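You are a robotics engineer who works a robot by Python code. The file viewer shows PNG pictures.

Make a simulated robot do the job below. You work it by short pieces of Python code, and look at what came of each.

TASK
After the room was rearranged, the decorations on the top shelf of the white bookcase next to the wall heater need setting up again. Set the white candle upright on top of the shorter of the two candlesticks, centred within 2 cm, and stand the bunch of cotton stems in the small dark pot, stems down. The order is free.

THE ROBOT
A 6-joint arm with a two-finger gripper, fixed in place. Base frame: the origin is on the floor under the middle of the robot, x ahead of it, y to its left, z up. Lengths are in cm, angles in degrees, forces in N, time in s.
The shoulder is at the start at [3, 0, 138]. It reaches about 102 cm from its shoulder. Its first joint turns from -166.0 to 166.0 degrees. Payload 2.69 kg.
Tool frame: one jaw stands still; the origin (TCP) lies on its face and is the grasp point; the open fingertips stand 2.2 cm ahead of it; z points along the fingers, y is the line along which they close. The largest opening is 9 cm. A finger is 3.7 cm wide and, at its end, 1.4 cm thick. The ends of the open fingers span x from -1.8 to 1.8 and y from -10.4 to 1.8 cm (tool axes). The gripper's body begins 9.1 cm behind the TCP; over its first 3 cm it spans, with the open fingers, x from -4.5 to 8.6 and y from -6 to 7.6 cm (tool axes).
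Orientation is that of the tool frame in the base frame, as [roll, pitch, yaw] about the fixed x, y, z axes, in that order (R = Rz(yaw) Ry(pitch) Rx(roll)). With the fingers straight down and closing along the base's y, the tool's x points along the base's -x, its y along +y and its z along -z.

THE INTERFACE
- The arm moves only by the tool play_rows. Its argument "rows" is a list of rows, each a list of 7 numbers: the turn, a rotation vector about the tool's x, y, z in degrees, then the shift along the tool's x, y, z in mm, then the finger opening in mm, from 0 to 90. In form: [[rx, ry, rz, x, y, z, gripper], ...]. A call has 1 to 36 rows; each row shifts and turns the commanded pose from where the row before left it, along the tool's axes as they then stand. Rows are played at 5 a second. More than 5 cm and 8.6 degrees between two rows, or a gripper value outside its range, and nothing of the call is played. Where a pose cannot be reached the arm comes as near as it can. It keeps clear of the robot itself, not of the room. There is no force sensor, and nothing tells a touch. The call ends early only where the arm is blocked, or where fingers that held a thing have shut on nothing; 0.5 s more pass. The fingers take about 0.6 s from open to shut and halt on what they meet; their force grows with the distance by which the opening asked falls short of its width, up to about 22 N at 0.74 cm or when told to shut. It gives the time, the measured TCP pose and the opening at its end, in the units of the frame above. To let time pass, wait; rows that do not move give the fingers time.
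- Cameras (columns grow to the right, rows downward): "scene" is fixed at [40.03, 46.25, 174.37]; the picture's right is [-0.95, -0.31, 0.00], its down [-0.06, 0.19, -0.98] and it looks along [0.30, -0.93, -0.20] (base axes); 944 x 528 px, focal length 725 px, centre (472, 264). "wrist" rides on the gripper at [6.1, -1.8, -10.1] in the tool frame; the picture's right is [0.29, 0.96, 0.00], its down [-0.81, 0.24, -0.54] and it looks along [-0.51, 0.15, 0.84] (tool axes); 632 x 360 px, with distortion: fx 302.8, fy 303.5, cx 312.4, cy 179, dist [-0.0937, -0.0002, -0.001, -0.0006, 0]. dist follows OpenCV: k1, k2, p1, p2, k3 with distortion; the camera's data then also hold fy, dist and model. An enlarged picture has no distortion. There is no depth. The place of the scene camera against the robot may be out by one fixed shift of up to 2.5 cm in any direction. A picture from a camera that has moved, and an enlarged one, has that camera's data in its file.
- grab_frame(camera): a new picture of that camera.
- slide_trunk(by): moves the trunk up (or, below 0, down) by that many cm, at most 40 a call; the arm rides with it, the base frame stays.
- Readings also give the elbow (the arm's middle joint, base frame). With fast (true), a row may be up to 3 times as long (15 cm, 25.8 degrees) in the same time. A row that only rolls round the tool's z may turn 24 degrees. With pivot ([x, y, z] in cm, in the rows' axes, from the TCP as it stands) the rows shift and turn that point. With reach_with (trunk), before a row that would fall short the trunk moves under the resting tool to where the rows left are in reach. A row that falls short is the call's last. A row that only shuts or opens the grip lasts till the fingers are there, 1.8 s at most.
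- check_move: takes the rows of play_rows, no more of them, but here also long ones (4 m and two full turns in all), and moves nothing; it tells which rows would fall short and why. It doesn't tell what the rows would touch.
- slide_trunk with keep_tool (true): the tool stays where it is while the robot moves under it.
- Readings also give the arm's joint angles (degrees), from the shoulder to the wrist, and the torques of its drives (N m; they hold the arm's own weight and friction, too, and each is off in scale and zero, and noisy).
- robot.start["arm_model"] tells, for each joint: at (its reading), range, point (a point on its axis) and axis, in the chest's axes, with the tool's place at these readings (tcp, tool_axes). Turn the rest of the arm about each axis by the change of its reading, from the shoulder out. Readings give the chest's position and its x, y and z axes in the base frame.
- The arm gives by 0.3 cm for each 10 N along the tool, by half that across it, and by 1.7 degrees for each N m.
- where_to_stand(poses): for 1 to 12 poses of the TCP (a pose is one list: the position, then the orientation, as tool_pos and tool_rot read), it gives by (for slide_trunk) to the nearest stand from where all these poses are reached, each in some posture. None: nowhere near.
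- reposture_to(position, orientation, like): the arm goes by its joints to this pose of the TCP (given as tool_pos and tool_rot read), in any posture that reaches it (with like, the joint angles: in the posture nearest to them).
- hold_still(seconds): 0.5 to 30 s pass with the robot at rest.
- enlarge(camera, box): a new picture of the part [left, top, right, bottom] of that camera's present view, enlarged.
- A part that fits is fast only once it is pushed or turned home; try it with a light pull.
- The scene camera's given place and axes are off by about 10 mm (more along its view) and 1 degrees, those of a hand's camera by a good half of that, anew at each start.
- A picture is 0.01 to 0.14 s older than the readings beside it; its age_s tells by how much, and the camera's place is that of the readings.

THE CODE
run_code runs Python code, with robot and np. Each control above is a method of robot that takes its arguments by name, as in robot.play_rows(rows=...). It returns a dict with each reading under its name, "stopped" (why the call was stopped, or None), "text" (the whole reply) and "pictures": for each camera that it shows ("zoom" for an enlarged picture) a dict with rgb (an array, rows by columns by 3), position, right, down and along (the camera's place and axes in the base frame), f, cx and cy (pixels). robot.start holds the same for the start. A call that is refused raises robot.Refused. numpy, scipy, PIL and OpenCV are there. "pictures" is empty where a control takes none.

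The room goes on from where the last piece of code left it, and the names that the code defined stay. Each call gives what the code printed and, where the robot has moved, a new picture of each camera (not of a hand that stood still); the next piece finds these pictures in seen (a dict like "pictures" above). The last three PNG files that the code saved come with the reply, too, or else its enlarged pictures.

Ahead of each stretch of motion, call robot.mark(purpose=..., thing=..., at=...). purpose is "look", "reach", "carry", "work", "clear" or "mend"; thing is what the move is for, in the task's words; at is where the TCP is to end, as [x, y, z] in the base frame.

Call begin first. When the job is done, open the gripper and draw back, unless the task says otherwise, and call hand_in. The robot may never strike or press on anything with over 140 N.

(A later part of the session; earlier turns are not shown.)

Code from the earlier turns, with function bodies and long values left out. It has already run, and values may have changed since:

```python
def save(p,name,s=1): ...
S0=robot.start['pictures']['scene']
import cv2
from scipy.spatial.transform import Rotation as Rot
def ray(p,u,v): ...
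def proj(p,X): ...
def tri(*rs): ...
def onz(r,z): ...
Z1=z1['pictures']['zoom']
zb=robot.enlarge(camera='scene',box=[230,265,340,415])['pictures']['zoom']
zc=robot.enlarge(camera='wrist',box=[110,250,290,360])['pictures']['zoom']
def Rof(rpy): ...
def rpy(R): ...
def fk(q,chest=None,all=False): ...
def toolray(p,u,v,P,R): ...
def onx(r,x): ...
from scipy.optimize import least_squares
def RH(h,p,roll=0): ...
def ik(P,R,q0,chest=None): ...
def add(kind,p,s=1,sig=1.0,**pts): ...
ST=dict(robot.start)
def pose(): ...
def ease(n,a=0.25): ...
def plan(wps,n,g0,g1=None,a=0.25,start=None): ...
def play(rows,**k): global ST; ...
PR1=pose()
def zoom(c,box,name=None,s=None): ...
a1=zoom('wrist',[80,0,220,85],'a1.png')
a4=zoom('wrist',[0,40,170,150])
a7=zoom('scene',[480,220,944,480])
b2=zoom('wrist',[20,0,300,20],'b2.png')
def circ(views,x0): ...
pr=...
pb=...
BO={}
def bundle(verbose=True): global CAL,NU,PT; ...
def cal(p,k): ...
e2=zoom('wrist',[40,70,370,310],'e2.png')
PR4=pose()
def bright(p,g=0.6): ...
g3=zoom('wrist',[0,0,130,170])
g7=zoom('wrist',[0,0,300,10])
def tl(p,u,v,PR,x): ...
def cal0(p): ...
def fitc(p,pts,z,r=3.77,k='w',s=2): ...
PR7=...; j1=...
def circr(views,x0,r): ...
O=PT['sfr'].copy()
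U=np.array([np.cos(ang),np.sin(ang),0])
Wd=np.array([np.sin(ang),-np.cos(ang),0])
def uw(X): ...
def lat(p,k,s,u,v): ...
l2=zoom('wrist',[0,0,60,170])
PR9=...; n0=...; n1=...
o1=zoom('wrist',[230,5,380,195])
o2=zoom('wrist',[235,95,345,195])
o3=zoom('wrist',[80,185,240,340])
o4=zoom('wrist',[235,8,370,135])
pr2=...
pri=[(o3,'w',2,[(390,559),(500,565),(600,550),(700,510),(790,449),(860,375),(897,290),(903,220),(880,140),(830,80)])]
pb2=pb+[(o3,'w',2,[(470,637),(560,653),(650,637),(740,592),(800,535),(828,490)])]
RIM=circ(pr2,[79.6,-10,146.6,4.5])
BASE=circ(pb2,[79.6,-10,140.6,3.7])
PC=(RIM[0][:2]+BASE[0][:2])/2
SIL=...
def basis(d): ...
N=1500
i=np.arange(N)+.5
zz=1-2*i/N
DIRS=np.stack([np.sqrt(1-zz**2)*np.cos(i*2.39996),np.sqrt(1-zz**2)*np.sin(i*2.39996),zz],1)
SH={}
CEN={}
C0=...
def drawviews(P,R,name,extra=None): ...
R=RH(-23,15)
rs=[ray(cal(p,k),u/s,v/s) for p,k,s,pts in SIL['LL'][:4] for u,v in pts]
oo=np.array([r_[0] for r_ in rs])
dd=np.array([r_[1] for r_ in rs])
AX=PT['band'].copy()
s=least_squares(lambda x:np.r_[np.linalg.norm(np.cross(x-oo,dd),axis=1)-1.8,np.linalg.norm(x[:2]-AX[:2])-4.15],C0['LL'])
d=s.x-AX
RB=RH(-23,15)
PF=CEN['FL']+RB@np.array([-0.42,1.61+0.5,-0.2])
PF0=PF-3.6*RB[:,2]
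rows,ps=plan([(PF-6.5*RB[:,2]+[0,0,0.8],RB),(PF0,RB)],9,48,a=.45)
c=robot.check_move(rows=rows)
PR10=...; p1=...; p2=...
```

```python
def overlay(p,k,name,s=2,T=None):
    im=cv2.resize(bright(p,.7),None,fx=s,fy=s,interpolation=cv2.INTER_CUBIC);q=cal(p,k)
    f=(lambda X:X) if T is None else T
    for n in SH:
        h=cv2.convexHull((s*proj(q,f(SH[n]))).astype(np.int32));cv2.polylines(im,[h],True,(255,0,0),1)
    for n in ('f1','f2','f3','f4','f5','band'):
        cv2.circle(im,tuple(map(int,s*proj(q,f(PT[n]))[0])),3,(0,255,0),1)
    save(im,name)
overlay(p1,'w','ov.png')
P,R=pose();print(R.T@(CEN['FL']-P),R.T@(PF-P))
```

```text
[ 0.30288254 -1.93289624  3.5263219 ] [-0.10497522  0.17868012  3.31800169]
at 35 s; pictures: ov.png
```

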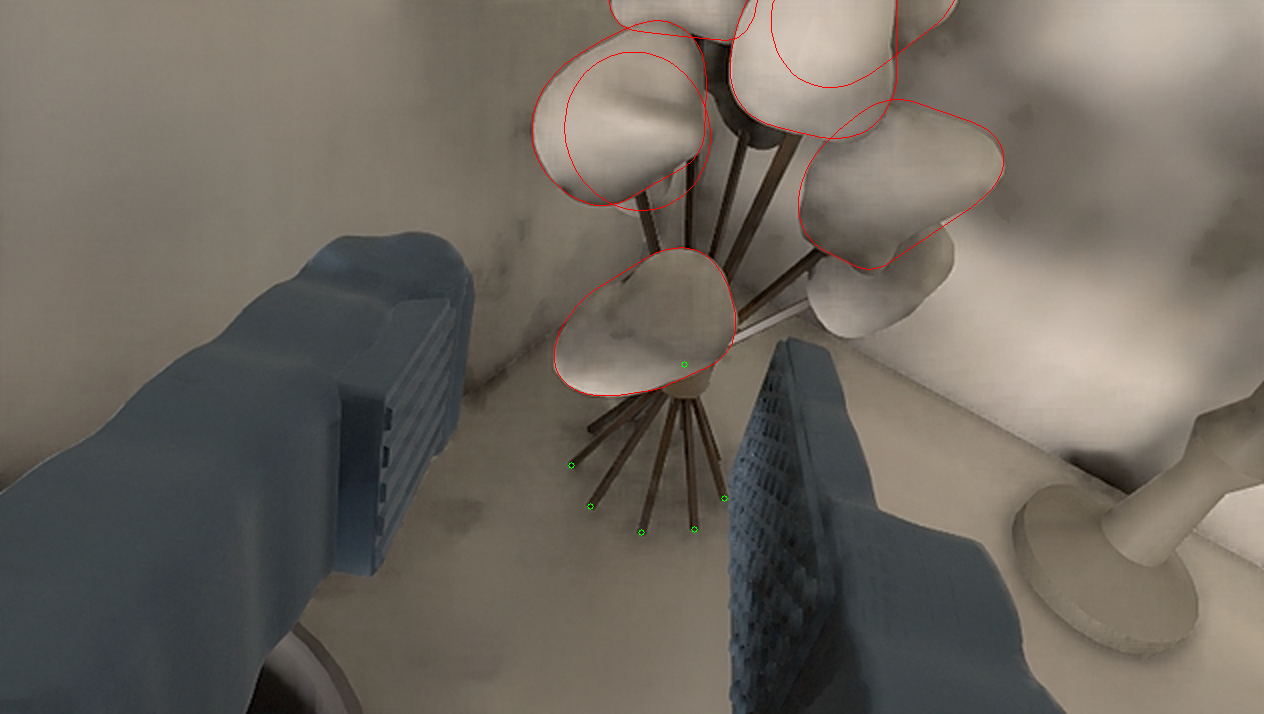

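```python
P,R=pose();Pn=P+R@np.array([-0.1,0.05,3.3])
rows,ps=plan([(Pn,R)],5,48,a=.5)
robot.mark(purpose='reach',thing='bunch of cotton stems',at=Pn.tolist())
r=play(rows);PR11=pose()
q1=zoom('wrist',[130,0,420,280]);overlay(q1,'w','ov.png')
q2=zoom('scene',[230,270,440,470],'q2.png')
P,R=pose();T=(SH['FL']-P)@R;print(R.T@(CEN['FL']-P),T[T[:,1].argmin()],T[T[:,1].argmax()])
```

```text
clock: 36.2
tool_pos: [85.31, -21.36, 148.85]
tool_rot: [-178.5, -75.0, -24.2]
finger_gap: 4.83
joint angles: [11.6, 35.3, 0.0, 81.6, -136.9, 15.9, -38.6]
joint torques: [-0.62, -28.87, -0.15, -12.07, -0.41, 1.26, 0.16]
elbow: [29.13, -5.08, 168.73]
joints allow a turn about the tool's z of: [210.0, -130.0]
trunk travel left (down, up): [-44.8, 9.2]
chest position: [0.45, -0.15, 137.86]
chest axes: [[1.0, 0.0, -0.0037], [0.0, 1.0, 0.0007], [0.0037, -0.0007, 1.0]]
[ 0.36191729 -2.08119605  0.37254183] [-0.33314063 -3.78288767  0.27441602] [ 0.83031957 -0.47955622  0.04076778]
at 36 s; pictures: scene, wrist, ov.png, q2.png
```

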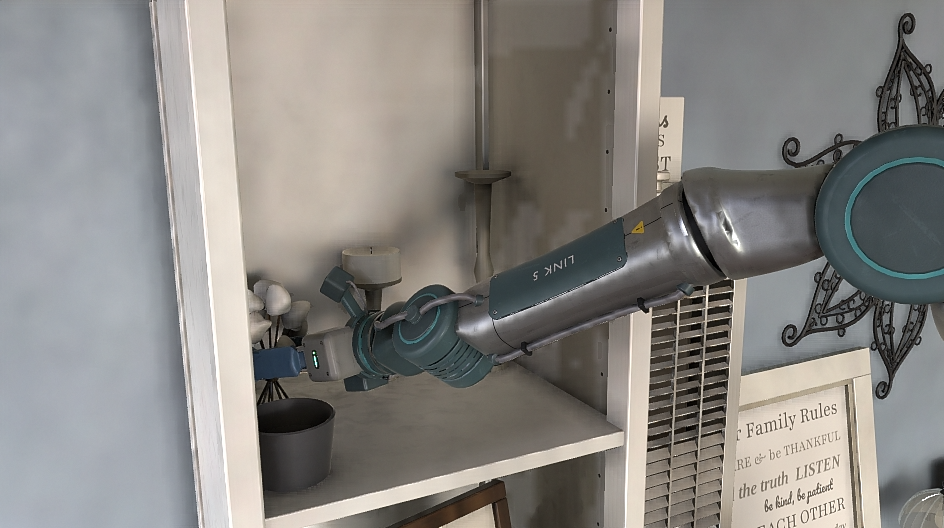

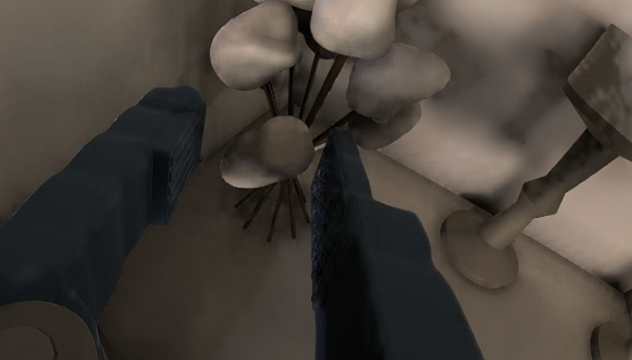

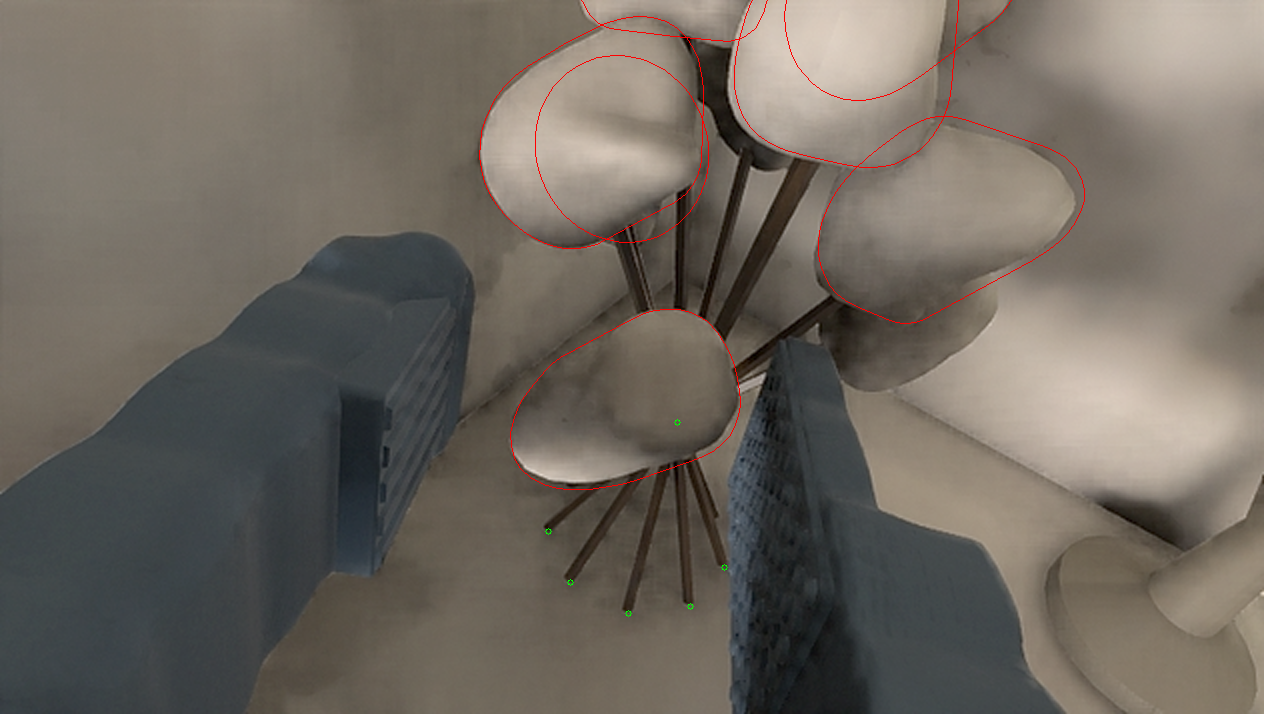

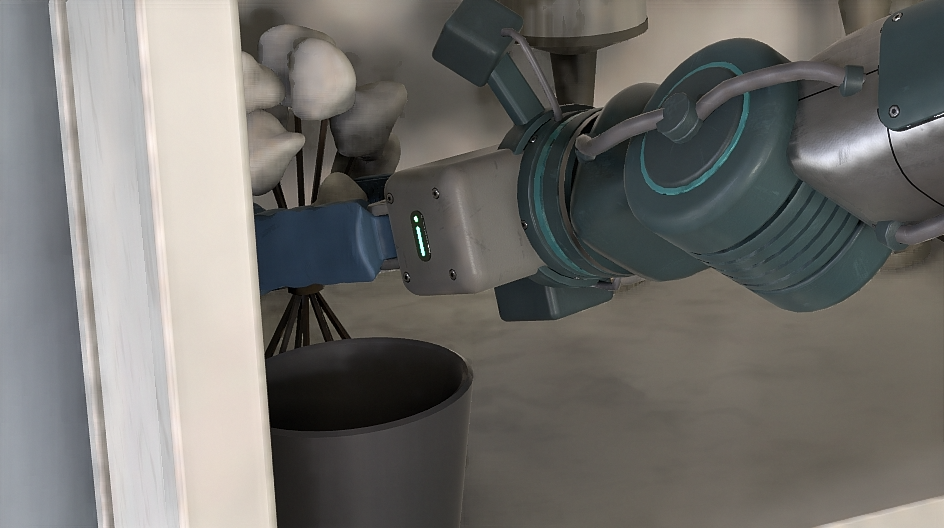

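```python
P,R=pose()
robot.mark(purpose='reach',thing='bunch of cotton stems',at=(P+R@np.array([0,-.45,.1])).tolist())
r=play([[0,0,0,0,-2.5,0.5,44],[0,0,0,0,-2,0.5,39],[0,0,0,0,0,0,34],[0,0,0,0,0,0,29],[0,0,0,0,0,0,0]]);PR12=pose()
q3=zoom('wrist',[130,0,420,280]);overlay(q3,'w','ov.png')
q4=zoom('scene',[230,270,440,470],'q4.png')
```

```text
clock: 38.3
tool_pos: [85.64, -20.95, 148.86]
tool_rot: [-178.1, -75.1, -24.7]
finger_gap: 2.27
joint angles: [11.2, 35.6, 0.0, 81.3, -136.3, 16.4, -39.0]
joint torques: [-0.67, -29.69, -0.27, -11.88, -0.31, 1.46, 0.04]
elbow: [29.36, -5.27, 168.48]
joints allow a turn about the tool's z of: [210.0, -130.0]
trunk travel left (down, up): [-44.8, 9.2]
chest position: [0.45, -0.16, 137.86]
chest axes: [[1.0, 0.0, -0.0037], [0.0, 1.0, 0.0007], [0.0037, -0.0007, 1.0]]
at 38 s; pictures: scene, wrist, ov.png, q4.png
```

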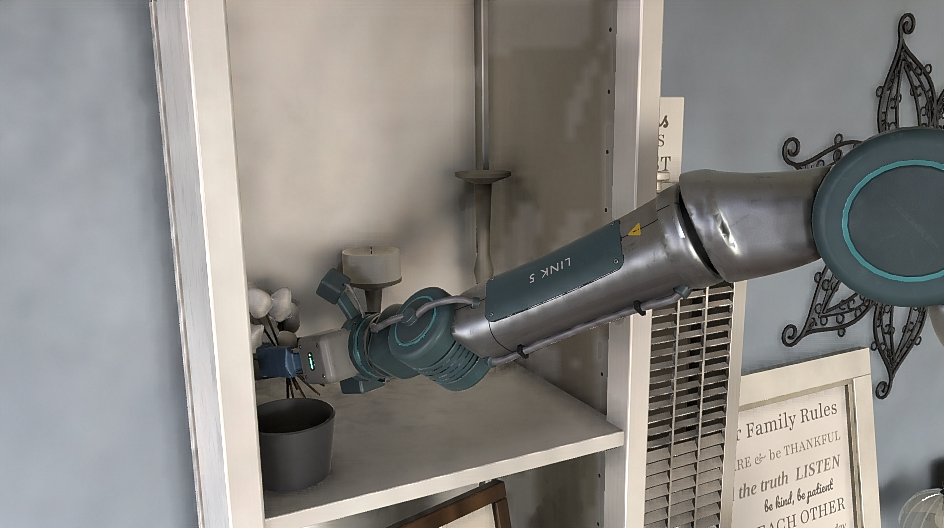

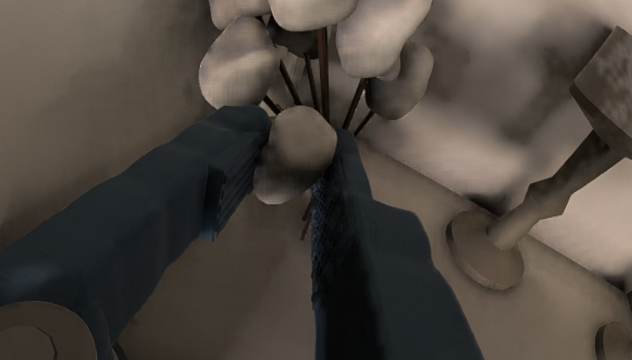

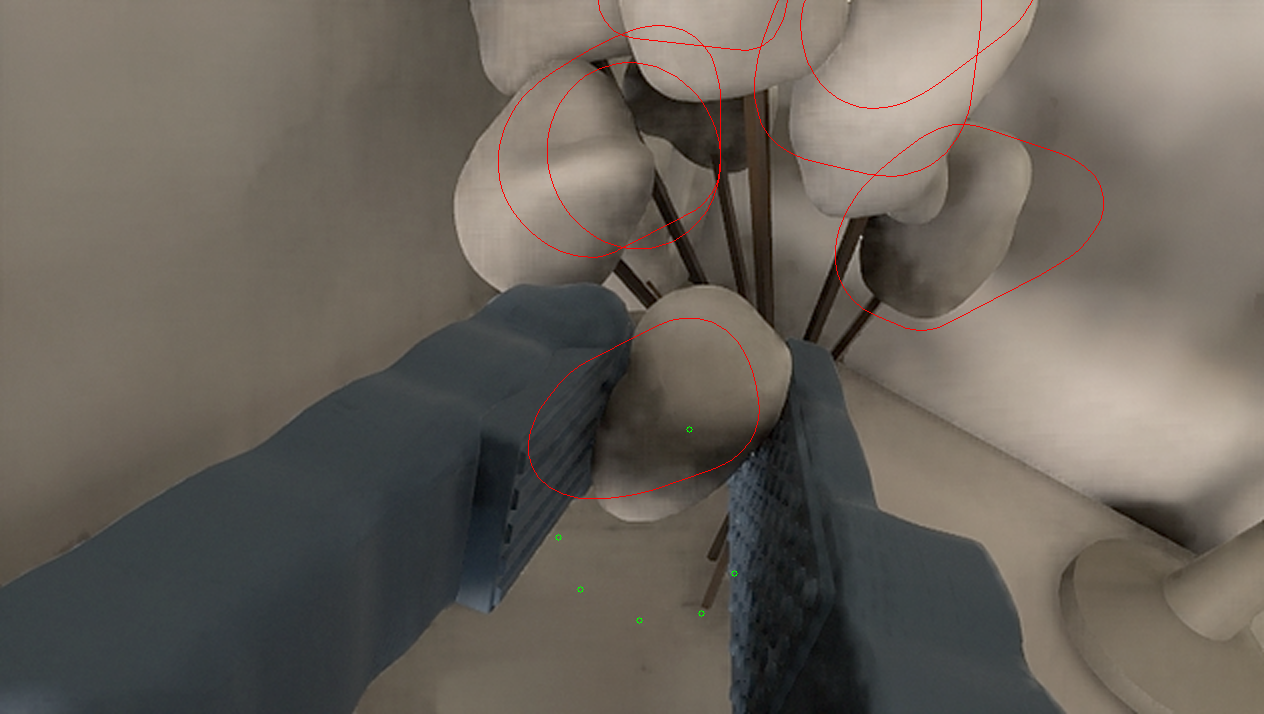

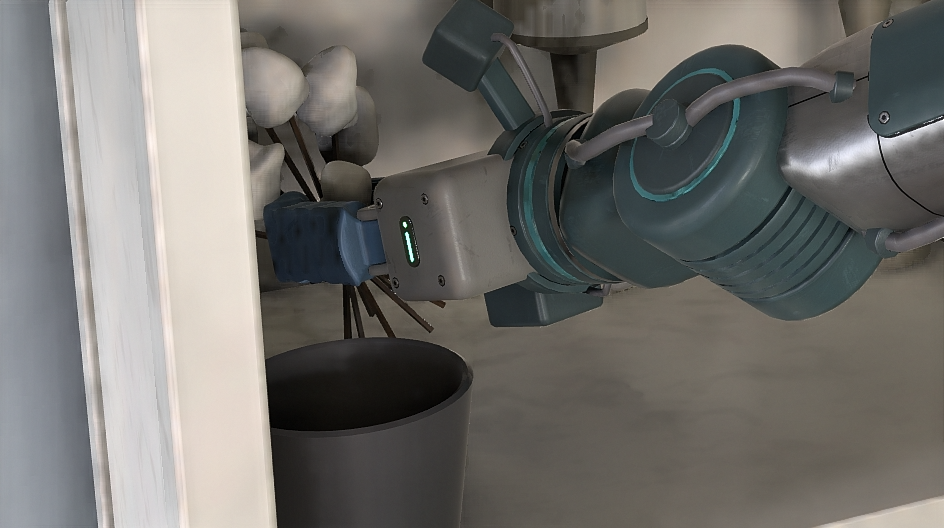

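```python
r1=zoom('wrist',[0,0,632,360]);save(bright(r1,.7),'r1.png',2)
r2=zoom('scene',[235,275,345,410]);save(bright(r2,.75),'r2.png',1.5)
r3=zoom('wrist',[90,0,540,100]);save(bright(r3,.7),'r3.png',2)
```

```text
at 38 s; pictures: r1.png, r2.png, r3.png
```

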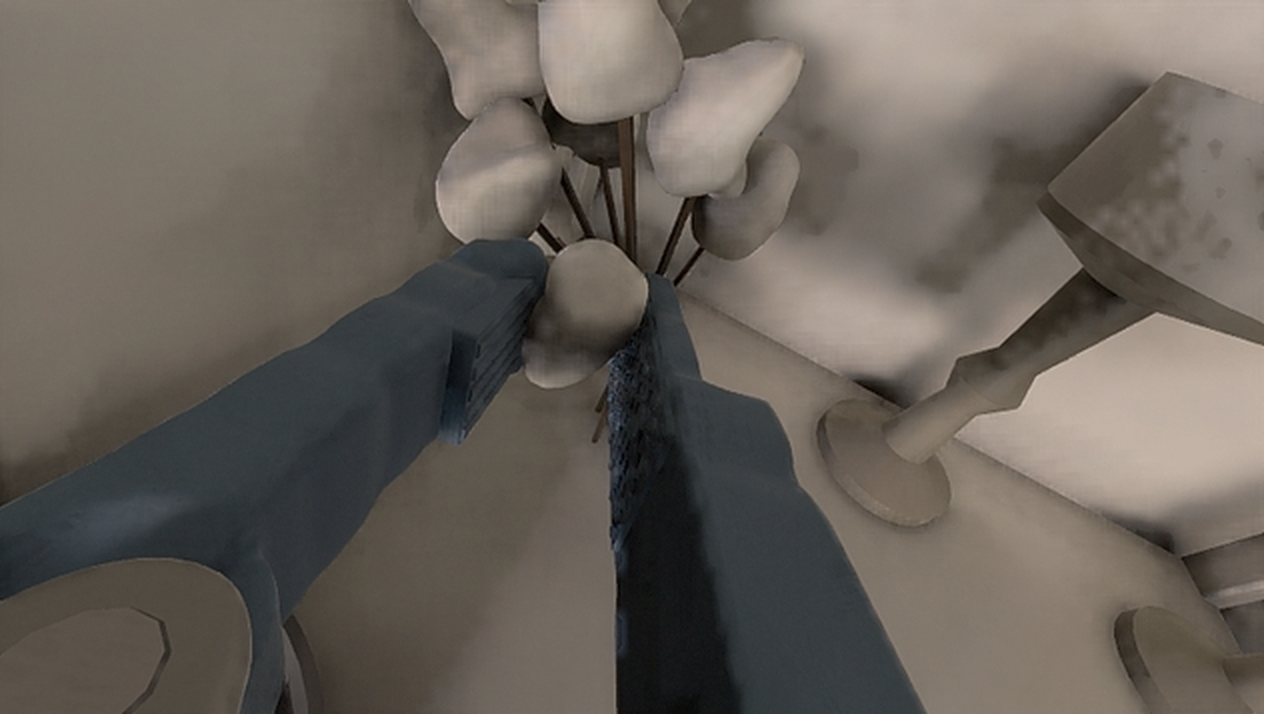

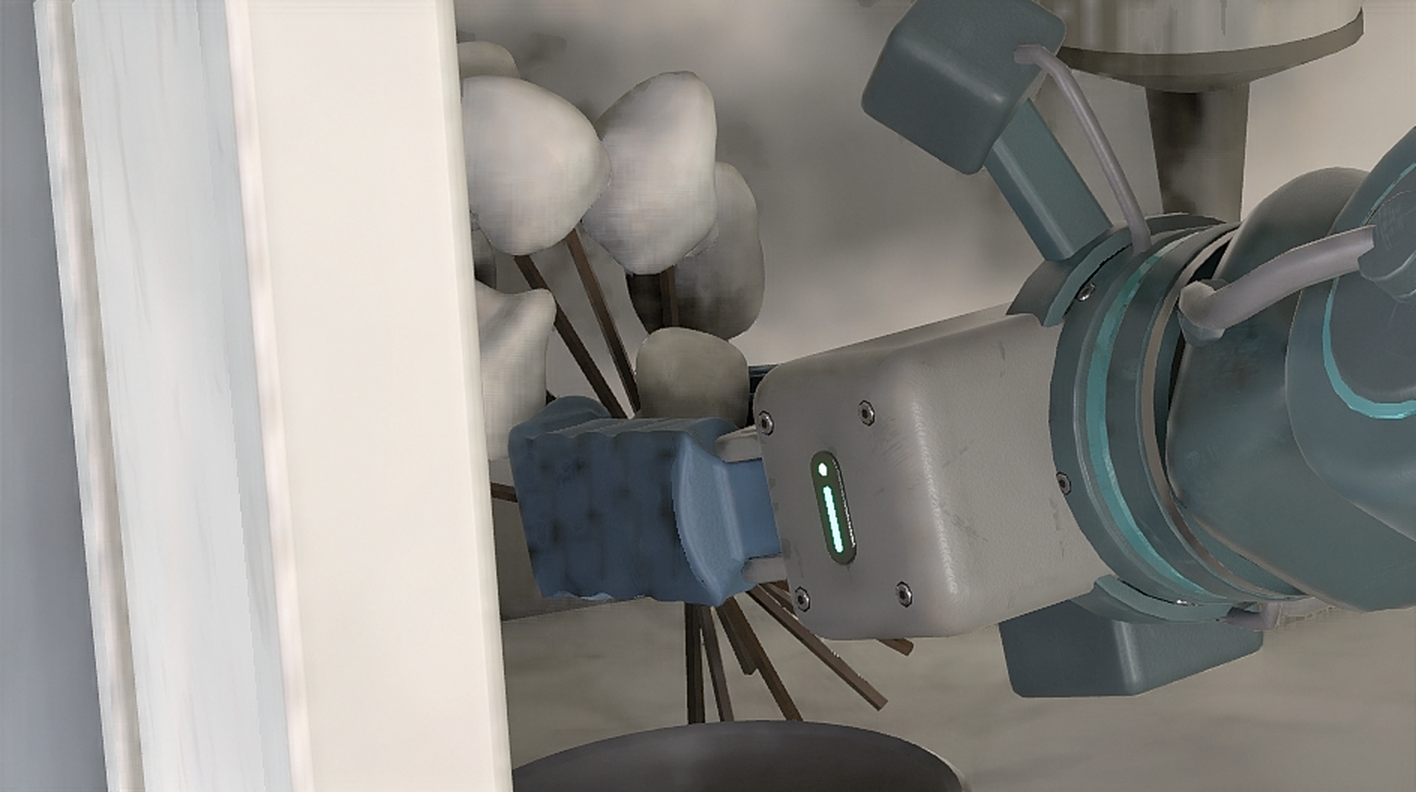

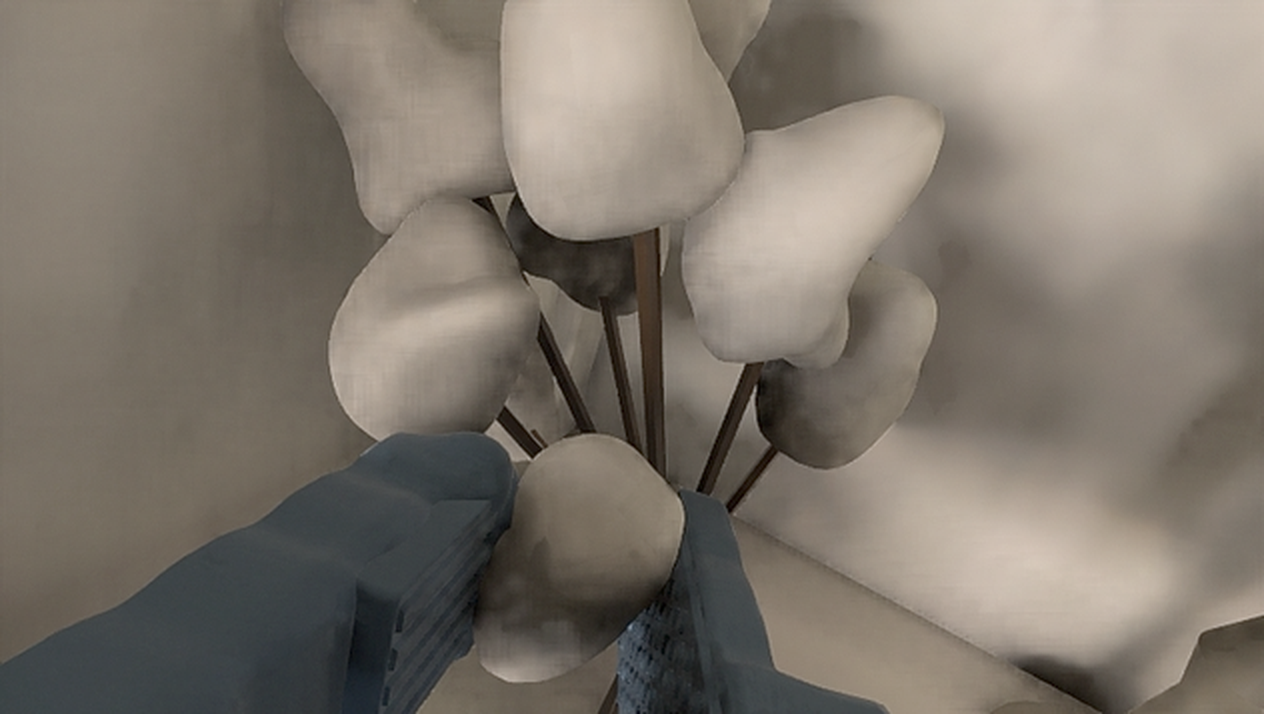

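```python
BD=basis(DIRS)[0]
COEF={n:np.linalg.lstsq(BD,np.linalg.norm(SH[n]-CEN[n],axis=1),rcond=None)[0] for n in SH}
F=np.array([PT['f%d'%i] for i in range(1,6)])
fc=least_squares(lambda x:np.linalg.norm(F[:,:2]-x[:2],axis=1)-x[2],[89.7,-22.2,2.4]).x;print(fc)
a0=np.arctan2(*(F[0,:2]-fc[:2])[::-1])
FEET=np.array([[fc[0]+fc[2]*np.cos(a0+k*2*np.pi/9),fc[1]+fc[2]*np.sin(a0+k*2*np.pi/9),140.87] for k in range(9)]);print(FEET[:5]-F)
FC=np.r_[fc[:2],140.6]
def Tof(x):
    Rr=Rot.from_rotvec(x[:3],degrees=True).as_matrix();c=CEN['FL']
    return lambda X:(np.array(X)-c)@Rr.T+c+x[3:]
def fitpose(sil,pts,x0):
    data={n:[ray(cal(p,k),u/s,v/s) for p,k,s,pp in vs for u,v in pp] for n,vs in sil.items()}
    pr_=[(X,ray(cal(p,k),u/s,v/s)) for X,p,k,s,(u,v) in pts]
    def f(x):
        Rr=Rot.from_rotvec(x[:3],degrees=True).as_matrix();T=Tof(x);out=[]
        for n,rs in data.items():
            oo=np.array([r_[0] for r_ in rs]);dd=np.array([r_[1] for r_ in rs]);c=T(CEN[n])
            t=((c-oo)*dd).sum(1)[:,None]+np.linspace(-2,2,41);X=(oo[:,None]+t[...,None]*dd[:,None]-c)@Rr
            rr=np.linalg.norm(X,axis=-1);out+=list((rr-basis(X/rr[...,None])[0]@COEF[n]).min(1))
        for X,(o,d) in pr_:
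            e=np.cross(T(np.atleast_2d(X))-o,d);out+=list(2*e[np.linalg.norm(e,axis=1).argmin()])
        return out
    s=least_squares(f,x0,loss='soft_l1',f_scale=.15);print('rms',np.sqrt(np.mean(s.fun**2)).round(3),s.fun[len(s.fun)-3*len(pts):].round(2));return s.x
wsil={'FL':[(r3,'w',2,[(530,462),(560,440),(595,433),(630,447),(665,478),(685,520),(672,575),(625,632),(570,672),(520,682),(485,667)])],
'LM':[(r3,'w',2,[(375,440),(342,405),(329,350),(345,295),(390,237),(440,197),(485,208),(515,255),(540,305),(525,360),(500,412)])],
'RM':[(r3,'w',2,[(780,128),(840,106),(895,95),(935,106),(943,135),(915,200),(870,262),(848,330),(820,367),(730,360),(697,330),(682,260)])],
'FT':[(r3,'w',2,[(503,10),(502,100),(512,180),(535,225),(585,241),(660,230),(715,203),(744,150),(728,85),(695,20)])]}
ssil={'FL':[(r2,'s',1.5,[(637,385),(642,345),(675,327),(720,337),(745,360),(750,400)])],
'RM':[(r2,'s',1.5,[(610,107),(645,80),(685,71),(712,95),(717,150),(712,230),(680,262),(640,273),(600,243)])],
'FT':[(r2,'s',1.5,[(470,77),(520,80),(570,103),(600,135),(610,170),(580,218),(530,255),(490,240)])],
'LM':[(r2,'s',1.5,[(510,293),(545,290),(556,310),(547,380)])]}
sil={n:wsil[n]+ssil[n] for n in wsil}
P,R=pose()
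XB=fitpose(sil,[(FEET,q3,'w',2,(712,559)),(FEET,q3,'w',2,(705,607)),(FEET,r2,'s',1.5,(883,706)),(FEET,r2,'s',1.5,(910,650))],np.r_[-28*R[:,2],0,0,0]);print(XB)
RBu=Rot.from_rotvec(XB[:3],degrees=True).as_matrix();TB=Tof(XB)
print('rot in tool',R.T@XB[:3],'axis in tool',R.T@RBu[:,2],'FL in tool',R.T@(TB(CEN['FL'])-P))
print('feet',TB(FEET).round(1));print({n:float(uw(TB(SH[n]))[:,0].max()) for n in SH})
overlay(r1,'w','ov.png',2,TB);overlay(r2,'s','ov2.png',1,TB)
```

```text
[ 89.68364237 -22.22008831   2.48552476]
[[-0.00032017 -0.00159051  0.0399036 ]
 [ 0.01438018  0.00355747 -0.01193585]
 [-0.01375172  0.0093486  -0.00356267]
 [ 0.02853221 -0.02696462 -0.03128976]
 [ 0.02245908 -0.02316939 -0.01352745]]
rms 0.051 [-0.03 -0.04  0.   -0.   -0.05  0.02  0.04  0.04 -0.05  0.01  0.03 -0.06]
[-20.79454572  17.66024908   7.3736366   -0.45437389  -0.46955844
   0.4661828 ]
rot in tool [  0.37040291  -8.25569682 -27.02543835] axis in tool [ 0.88327999 -0.45256337 -0.12248612] FL in tool [ 0.70878261 -0.97123918 -0.11770754]
feet [[ 87.3 -23.  141.1]
 [ 85.8 -23.4 141.8]
 [ 84.9 -24.6 142.5]
 [ 85.2 -26.2 143.1]
 [ 86.4 -27.4 143.2]
 [ 88.1 -27.6 142.8]
 [ 89.3 -26.7 142. ]
 [ 89.6 -25.2 141.3]
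 [ 88.8 -23.7 141. ]]
{'FL': 33.37, 'LM': 37.08, 'RM': 33.17, 'FT': 35.92, 'LT': 39.43, 'BT': 37.0, 'LL': 38.62}
at 38 s; pictures: ov.png, ov2.png
```

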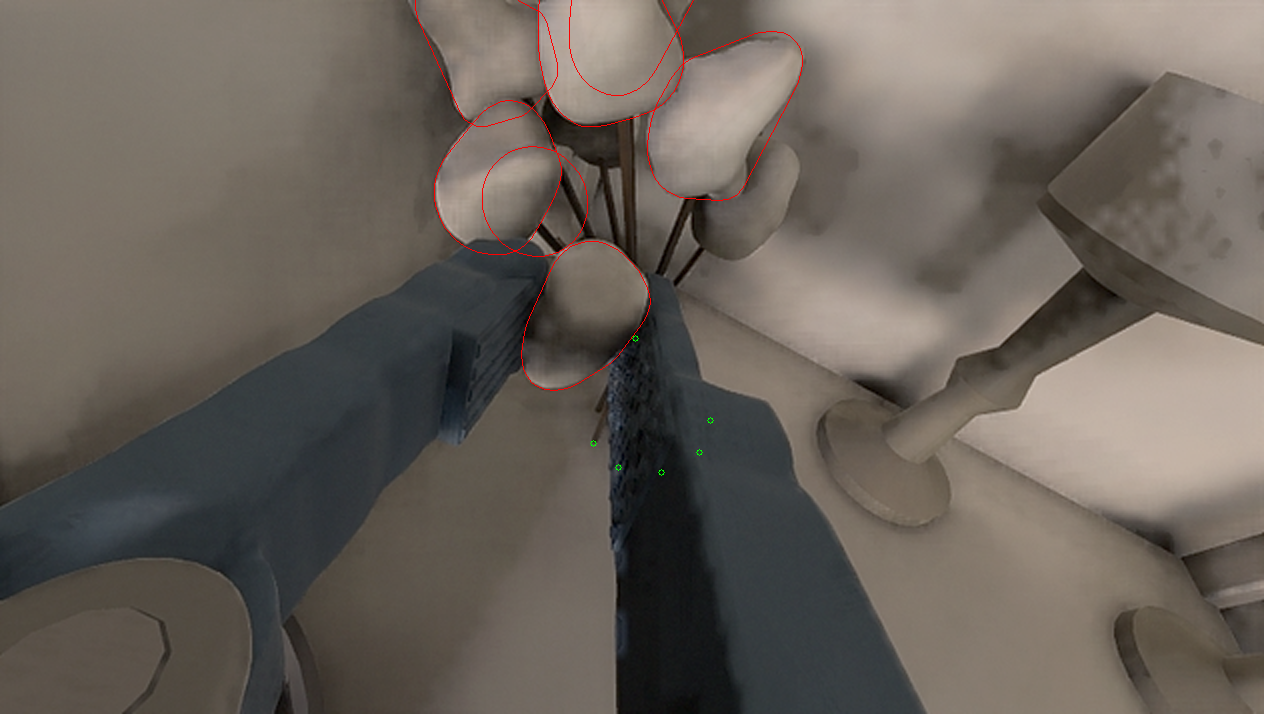

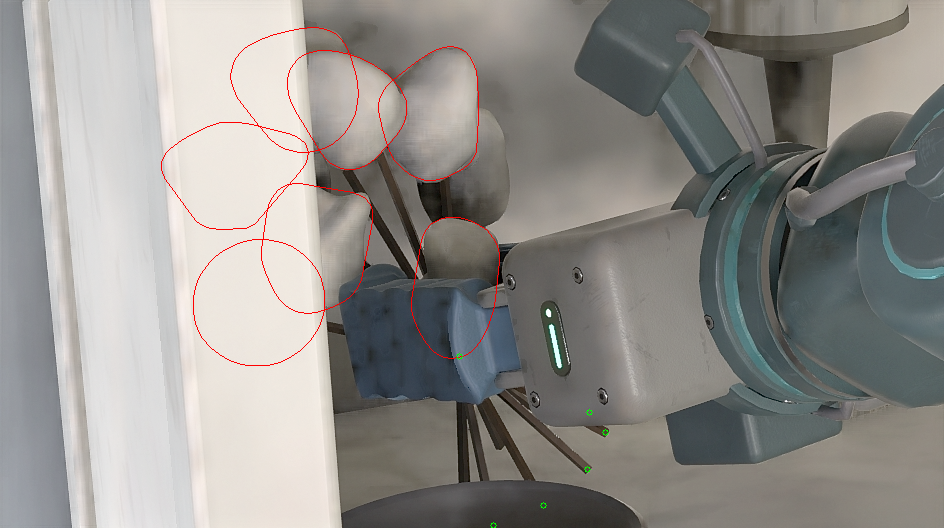

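```python
def st_(p,u,v,PR): return toolray(cal(p,'s'),u,v,*PR)
for pts in [[(n1,746,357,PR9),(a7,380,388,PR1),(j1,649,408,PR7),(q4,491,325,PR12)],[(n1,825,350,PR9),(a7,445,407,PR1),(j1,700,438,PR7),(q4,545,326,PR12)],[(n1,890,330,PR9),(j1,805,432,PR7),(q4,603,305,PR12)]]:
    print('box',tri(*[st_(*a) for a in pts]))
print('jaw tip outer top',tri(st_(n1,368,228,PR9),st_(p2,263,214,PR10)))
def jawframe(X,g):
    al=np.arcsin((g-4.15)/9.2);d=np.array(X)[1:]-[-4.2,-8.7]
    return round(float(d@[-np.sin(al),np.cos(al)]),2),round(float(d@[-np.cos(al),-np.sin(al)]),2)
print([jawframe(tl(e2,u,v,PR4,1.5),5.54) for u,v in [(465,63),(425,108),(330,185),(210,285),(150,322),(0,447),(603,128),(535,240),(625,110)]])
print([jawframe(tl(r1,u,v,PR12,1.5),2.27) for u,v in [(470,241),(440,263),(380,298),(300,348),(130,452),(0,508),(535,278),(462,337),(547,258)]])
# left stile rear edge
def r2d(p,k,s,u,v):
    o,d=ray(cal(p,k),u/s,v/s);o=o*[1,1,0];d=d*[1,1,0];return o,d/np.linalg.norm(d)
X,e=tri(r2d(n0,'w',2,0,320),r2d(n0,'w',2,90,418),r2d(zc,'w',1.5,830,57),r2d(zc,'w',1.5,775,535),r2d(a4,'w',2,0,112),r2d(a4,'w',2,110,330));print(uw(X),e)
for k in [(S0,'s',1,265,519),(S0,'s',1,228,5)]:
    o,d=r2d(*k);t=-((o-O)@Wd)/(d@Wd);print(uw(o+t*d))
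P,R=pose()
RrelB=R.T@RBu; FCt=R.T@(TB(FC)-P)
def Rup(delta): return Rot.from_euler('z',delta,degrees=True).as_matrix()@RrelB.T
def hpr(R):
    h=np.degrees(np.arctan2(R[1,2],R[0,2]));p=-np.degrees(np.arcsin(R[2,2]));M=RH(h,p).T@R;return np.round([h,p,np.degrees(np.arctan2(M[1,0],M[0,0]))],1)
print(hpr(Rup(0)),FCt,uw(TB(FC)),uw(np.r_[PC,141.2]))
```

```text
box (array([-4.33, -1.25, -8.9 ]), [0.02, 0.12, 0.07, 0.17])
box (array([ -4.39,  -1.17, -12.19]), [0.06, 0.13, 0.07, 0.18])
box (array([ -4.42,   1.52, -12.43]), [0.13, 0.04, 0.16])
jaw tip outer top (array([ 1.55, -6.05,  1.56]), [0.15, 0.15])
[(9.76, 1.84), (8.11, 1.7), (6.01, 1.72), (4.26, 1.72), (3.75, 1.79), (2.53, 1.77), (8.64, -0.04), (5.68, -0.04), (9.4, -0.15)]
[(9.36, 1.83), (7.71, 1.7), (5.69, 1.68), (3.87, 1.61), (1.77, 1.55), (1.0, 1.74), (8.66, -0.07), (5.46, 0.08), (10.05, 0.1)]
[38.9   3.24  0.  ] [0.01, 0.01, 0.09, 0.09, 0.0, 0.0]
[38.62  0.    0.  ]
[38.56  0.    0.  ]
[-25.1   7.   27.1] [-5.91746257  3.57092469  4.85306693] [ 29.14  23.53 141.86] [ 34.66   7.26 141.2 ]
at 38 s; pictures: none, as the robot has not moved
```

```python
def grid(lo,hi,n=6): return np.stack(np.meshgrid(*[np.linspace(a,b,n) for a,b in zip(lo,hi)]),-1).reshape(-1,3)
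def handpts(g):
    al=np.arcsin((g-4.15)/9.2);J=np.r_[grid((-1.55,0,0),(1.55,10.2,1.8),14),grid((-1.85,9,.3),(1.85,10,1),3)]
    jaw=np.stack([J[:,0],-4.2-J[:,1]*np.sin(al)-J[:,2]*np.cos(al),-8.7+J[:,1]*np.cos(al)-J[:,2]*np.sin(al)],1)
    return {'jaw':jaw,'fix':np.r_[grid((-1.7,0,-3),(1.7,.95,2.2),12),grid((-1.85,0,-9),(1.85,1.9,-3),8),grid((-.8,0,-3),(.8,1.8,2.2),8)],
      'body':np.r_[grid((-4.45,-1.3,-12.4),(-2,1.6,-8.9)),grid((-2.8,-6,-14),(2.8,7.6,-9.1),8)]}
def potclear(X):
    r=np.linalg.norm(X[:,:2]-PC,axis=1);return float(np.hypot(np.maximum(0,np.abs(r-4.37)-.13),np.maximum(0,X[:,2]-146.63)).min())
def frameclear(X):
    Q=uw(X);a=np.hypot(np.maximum(0,38.7-Q[:,0]),np.maximum(0,np.maximum(Q[:,1]-3.3,-.6-Q[:,1])));b=np.where(Q[:,1]>3,39.7-Q[:,0],9);return float(np.minimum(a,b).min())
for dl in (0,-4,-8,-12):
  for off in ((-.5,0),(-.4,.3)):
    Rr=Rup(dl);Fp=np.r_[PC,141.2]+off[0]*U+off[1]*Wd;Pp=Fp-Rr@FCt
    Rz=Rot.from_euler('z',dl,degrees=True).as_matrix()
    out=[(g,k,round(potclear(v@Rr.T+Pp),2),round(frameclear(v@Rr.T+Pp),2)) for g in (2.27,3.6) for k,v in handpts(g).items() if k=='jaw' or g<3]
    print(dl,off,Pp.round(2),out,{n:round(frameclear((SH[n]-FC)@Rz.T+Fp),2) for n in ('LL','LM','LT')})
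P,R=pose();R13=Rup(-4);F13=np.r_[(TB(FC)-0.8*Wd)[:2],142.6];P13=F13-R13@FCt
rows,ps=plan([(P13,R13)],9,0,a=.5);q=np.array(ST['joint angles'])
FEETt=(TB(FEET)-P)@R
for p_,r_ in ps:
    q,e=ik(p_,r_,q,ST['chest position']);J=fk(q,ST['chest position'],True)[2]
    print(p_.round(1),q.round(),uw(J[5]),(FEETt@r_.T+p_)[:,2].min().round(2),[round(potclear(v@r_.T+p_),1) for v in handpts(2.27).values()])
```

```text
0 (-0.5, 0) [ 75.84  -8.24 148.64] [(2.27, 'jaw', 1.34, 0.98), (2.27, 'fix', 0.11, 4.36), (2.27, 'body', 8.79, 6.9), (3.6, 'jaw', 2.09, 0.0)] {'LL': 0.01, 'LM': 1.49, 'LT': 1.49}
0 (-0.4, 0.3) [ 76.12  -8.38 148.64] [(2.27, 'jaw', 1.35, 0.97), (2.27, 'fix', 0.1, 4.37), (2.27, 'body', 8.48, 6.59), (3.6, 'jaw', 2.04, 0.0)] {'LL': -0.09, 'LM': 1.55, 'LT': 1.39}
-4 (-0.5, 0) [ 75.99  -8.01 148.64] [(2.27, 'jaw', 1.34, 0.77), (2.27, 'fix', 0.1, 4.19), (2.27, 'body', 8.76, 6.34), (3.6, 'jaw', 2.08, 0.0)] {'LL': 0.16, 'LM': 1.4, 'LT': 1.49}
-4 (-0.4, 0.3) [ 76.28  -8.15 148.64] [(2.27, 'jaw', 1.35, 0.67), (2.27, 'fix', 0.11, 4.18), (2.27, 'body', 8.45, 6.03), (3.6, 'jaw', 2.04, 0.0)] {'LL': 0.06, 'LM': 1.47, 'LT': 1.39}
-8 (-0.5, 0) [ 76.17  -7.79 148.64] [(2.27, 'jaw', 1.34, 0.48), (2.27, 'fix', 0.1, 4.0), (2.27, 'body', 8.73, 5.81), (3.6, 'jaw', 2.07, 0.0)] {'LL': 0.33, 'LM': 1.32, 'LT': 1.51}
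-8 (-0.4, 0.3) [ 76.45  -7.93 148.64] [(2.27, 'jaw', 1.35, 0.4), (2.27, 'fix', 0.12, 3.97), (2.27, 'body', 8.41, 5.5), (3.6, 'jaw', 2.04, 0.0)] {'LL': 0.23, 'LM': 1.43, 'LT': 1.41}
-12 (-0.5, 0) [ 76.35  -7.58 148.64] [(2.27, 'jaw', 1.34, 0.03), (2.27, 'fix', 0.1, 3.79), (2.27, 'body', 8.69, 5.3), (3.6, 'jaw', 2.07, -0.08)] {'LL': 0.51, 'LM': 1.29, 'LT': 1.54}
-12 (-0.4, 0.3) [ 76.64  -7.72 148.64] [(2.27, 'jaw', 1.35, 0.0), (2.27, 'fix', 0.15, 3.73), (2.27, 'body', 8.38, 4.98), (3.6, 'jaw', 2.04, -0.18)] {'LL': 0.41, 'LM': 1.42, 'LT': 1.44}
[ 85.6 -21.  148.9] [  11.   36.    0.   81. -136.   17.  -39.] [ 22.46  -2.08 154.91] 141.01 [2.3, 4.2, 1.9]
[ 85.4 -21.1 149. ] [  11.   36.    0.   81. -137.   18.  -35.] [ 22.35  -2.26 154.69] 141.13 [2.5, 4.3, 1.9]
[ 85.1 -21.3 149.2] [  11.   36.    0.   82. -139.   20.  -29.] [ 22.21  -2.53 154.38] 141.32 [2.9, 4.3, 1.8]
[ 84.7 -21.6 149.3] [  11.   36.    0.   83. -141.   22.  -23.] [ 22.09  -2.85 154.01] 141.6 [3.3, 4.4, 1.7]
[ 84.3 -21.9 149.6] [  11.   35.    0.   84. -141.   24.  -18.] [ 22.02  -3.19 153.66] 141.93 [3.7, 4.5, 1.7]
[ 84.  -22.1 149.7] [  11.   35.    0.   85. -141.   27.  -13.] [ 22.    -3.5  153.35] 142.27 [4.1, 4.5, 1.7]
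[ 83.7 -22.3 149.9] [  11.   35.    0.   86. -141.   28.   -9.] [ 22.01  -3.74 153.13] 142.58 [4.4, 4.6, 1.7]
[ 83.5 -22.5 150. ] [  10.   35.    0.   86. -140.   29.   -7.] [ 22.04  -3.89 153.  ] 142.79 [4.6, 4.7, 1.8]
[ 83.4 -22.5 150. ] [  10.   35.    0.   86. -140.   30.   -6.] [ 22.05  -3.94 152.96] 142.87 [4.7, 4.7, 1.8]
at 38 s; pictures: none, as the robot has not moved
```

```python
P,R=pose();R13=Rup(-1);F13=np.r_[(TB(FC)-0.8*Wd)[:2],142.6];P13=F13-R13@FCt
rows,ps=plan([(P13,R13)],10,0,a=.5)
c=robot.check_move(rows=rows);print(c['text'])
if 'every row' in c['text']:
    robot.mark(purpose='carry',thing='bunch of cotton stems',at=[75.9,-8.2,148.8])
    r=play(rows);PR13=pose()
    s2=zoom('scene',[235,260,360,410]);save(bright(s2,.75),'s2.png',1.5)
    s3=zoom('wrist',[90,0,540,100]);save(bright(s3,.7),'s3.png',2)
    s1=zoom('wrist',[130,0,420,280])
```

```text
every row is in reach
clock: 40.7
tool_pos: [83.19, -22.66, 150.02]
tool_rot: [-105.7, -62.4, -102.0]
finger_gap: 2.23
joint angles: [11.9, 33.7, 0.0, 87.8, -148.9, 27.9, 0.4]
joint torques: [-1.02, -28.42, -0.11, -12.09, -0.31, 1.71, 0.05]
elbow: [28.37, -5.48, 169.45]
joints allow a turn about the tool's z of: [170.0, -170.0]
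trunk travel left (down, up): [-44.8, 9.2]
chest position: [0.43, -0.15, 137.86]
chest axes: [[1.0, 0.0, -0.0035], [0.0, 1.0, 0.0007], [0.0035, -0.0007, 1.0]]
at 41 s; pictures: scene, wrist, s2.png, s3.png
```

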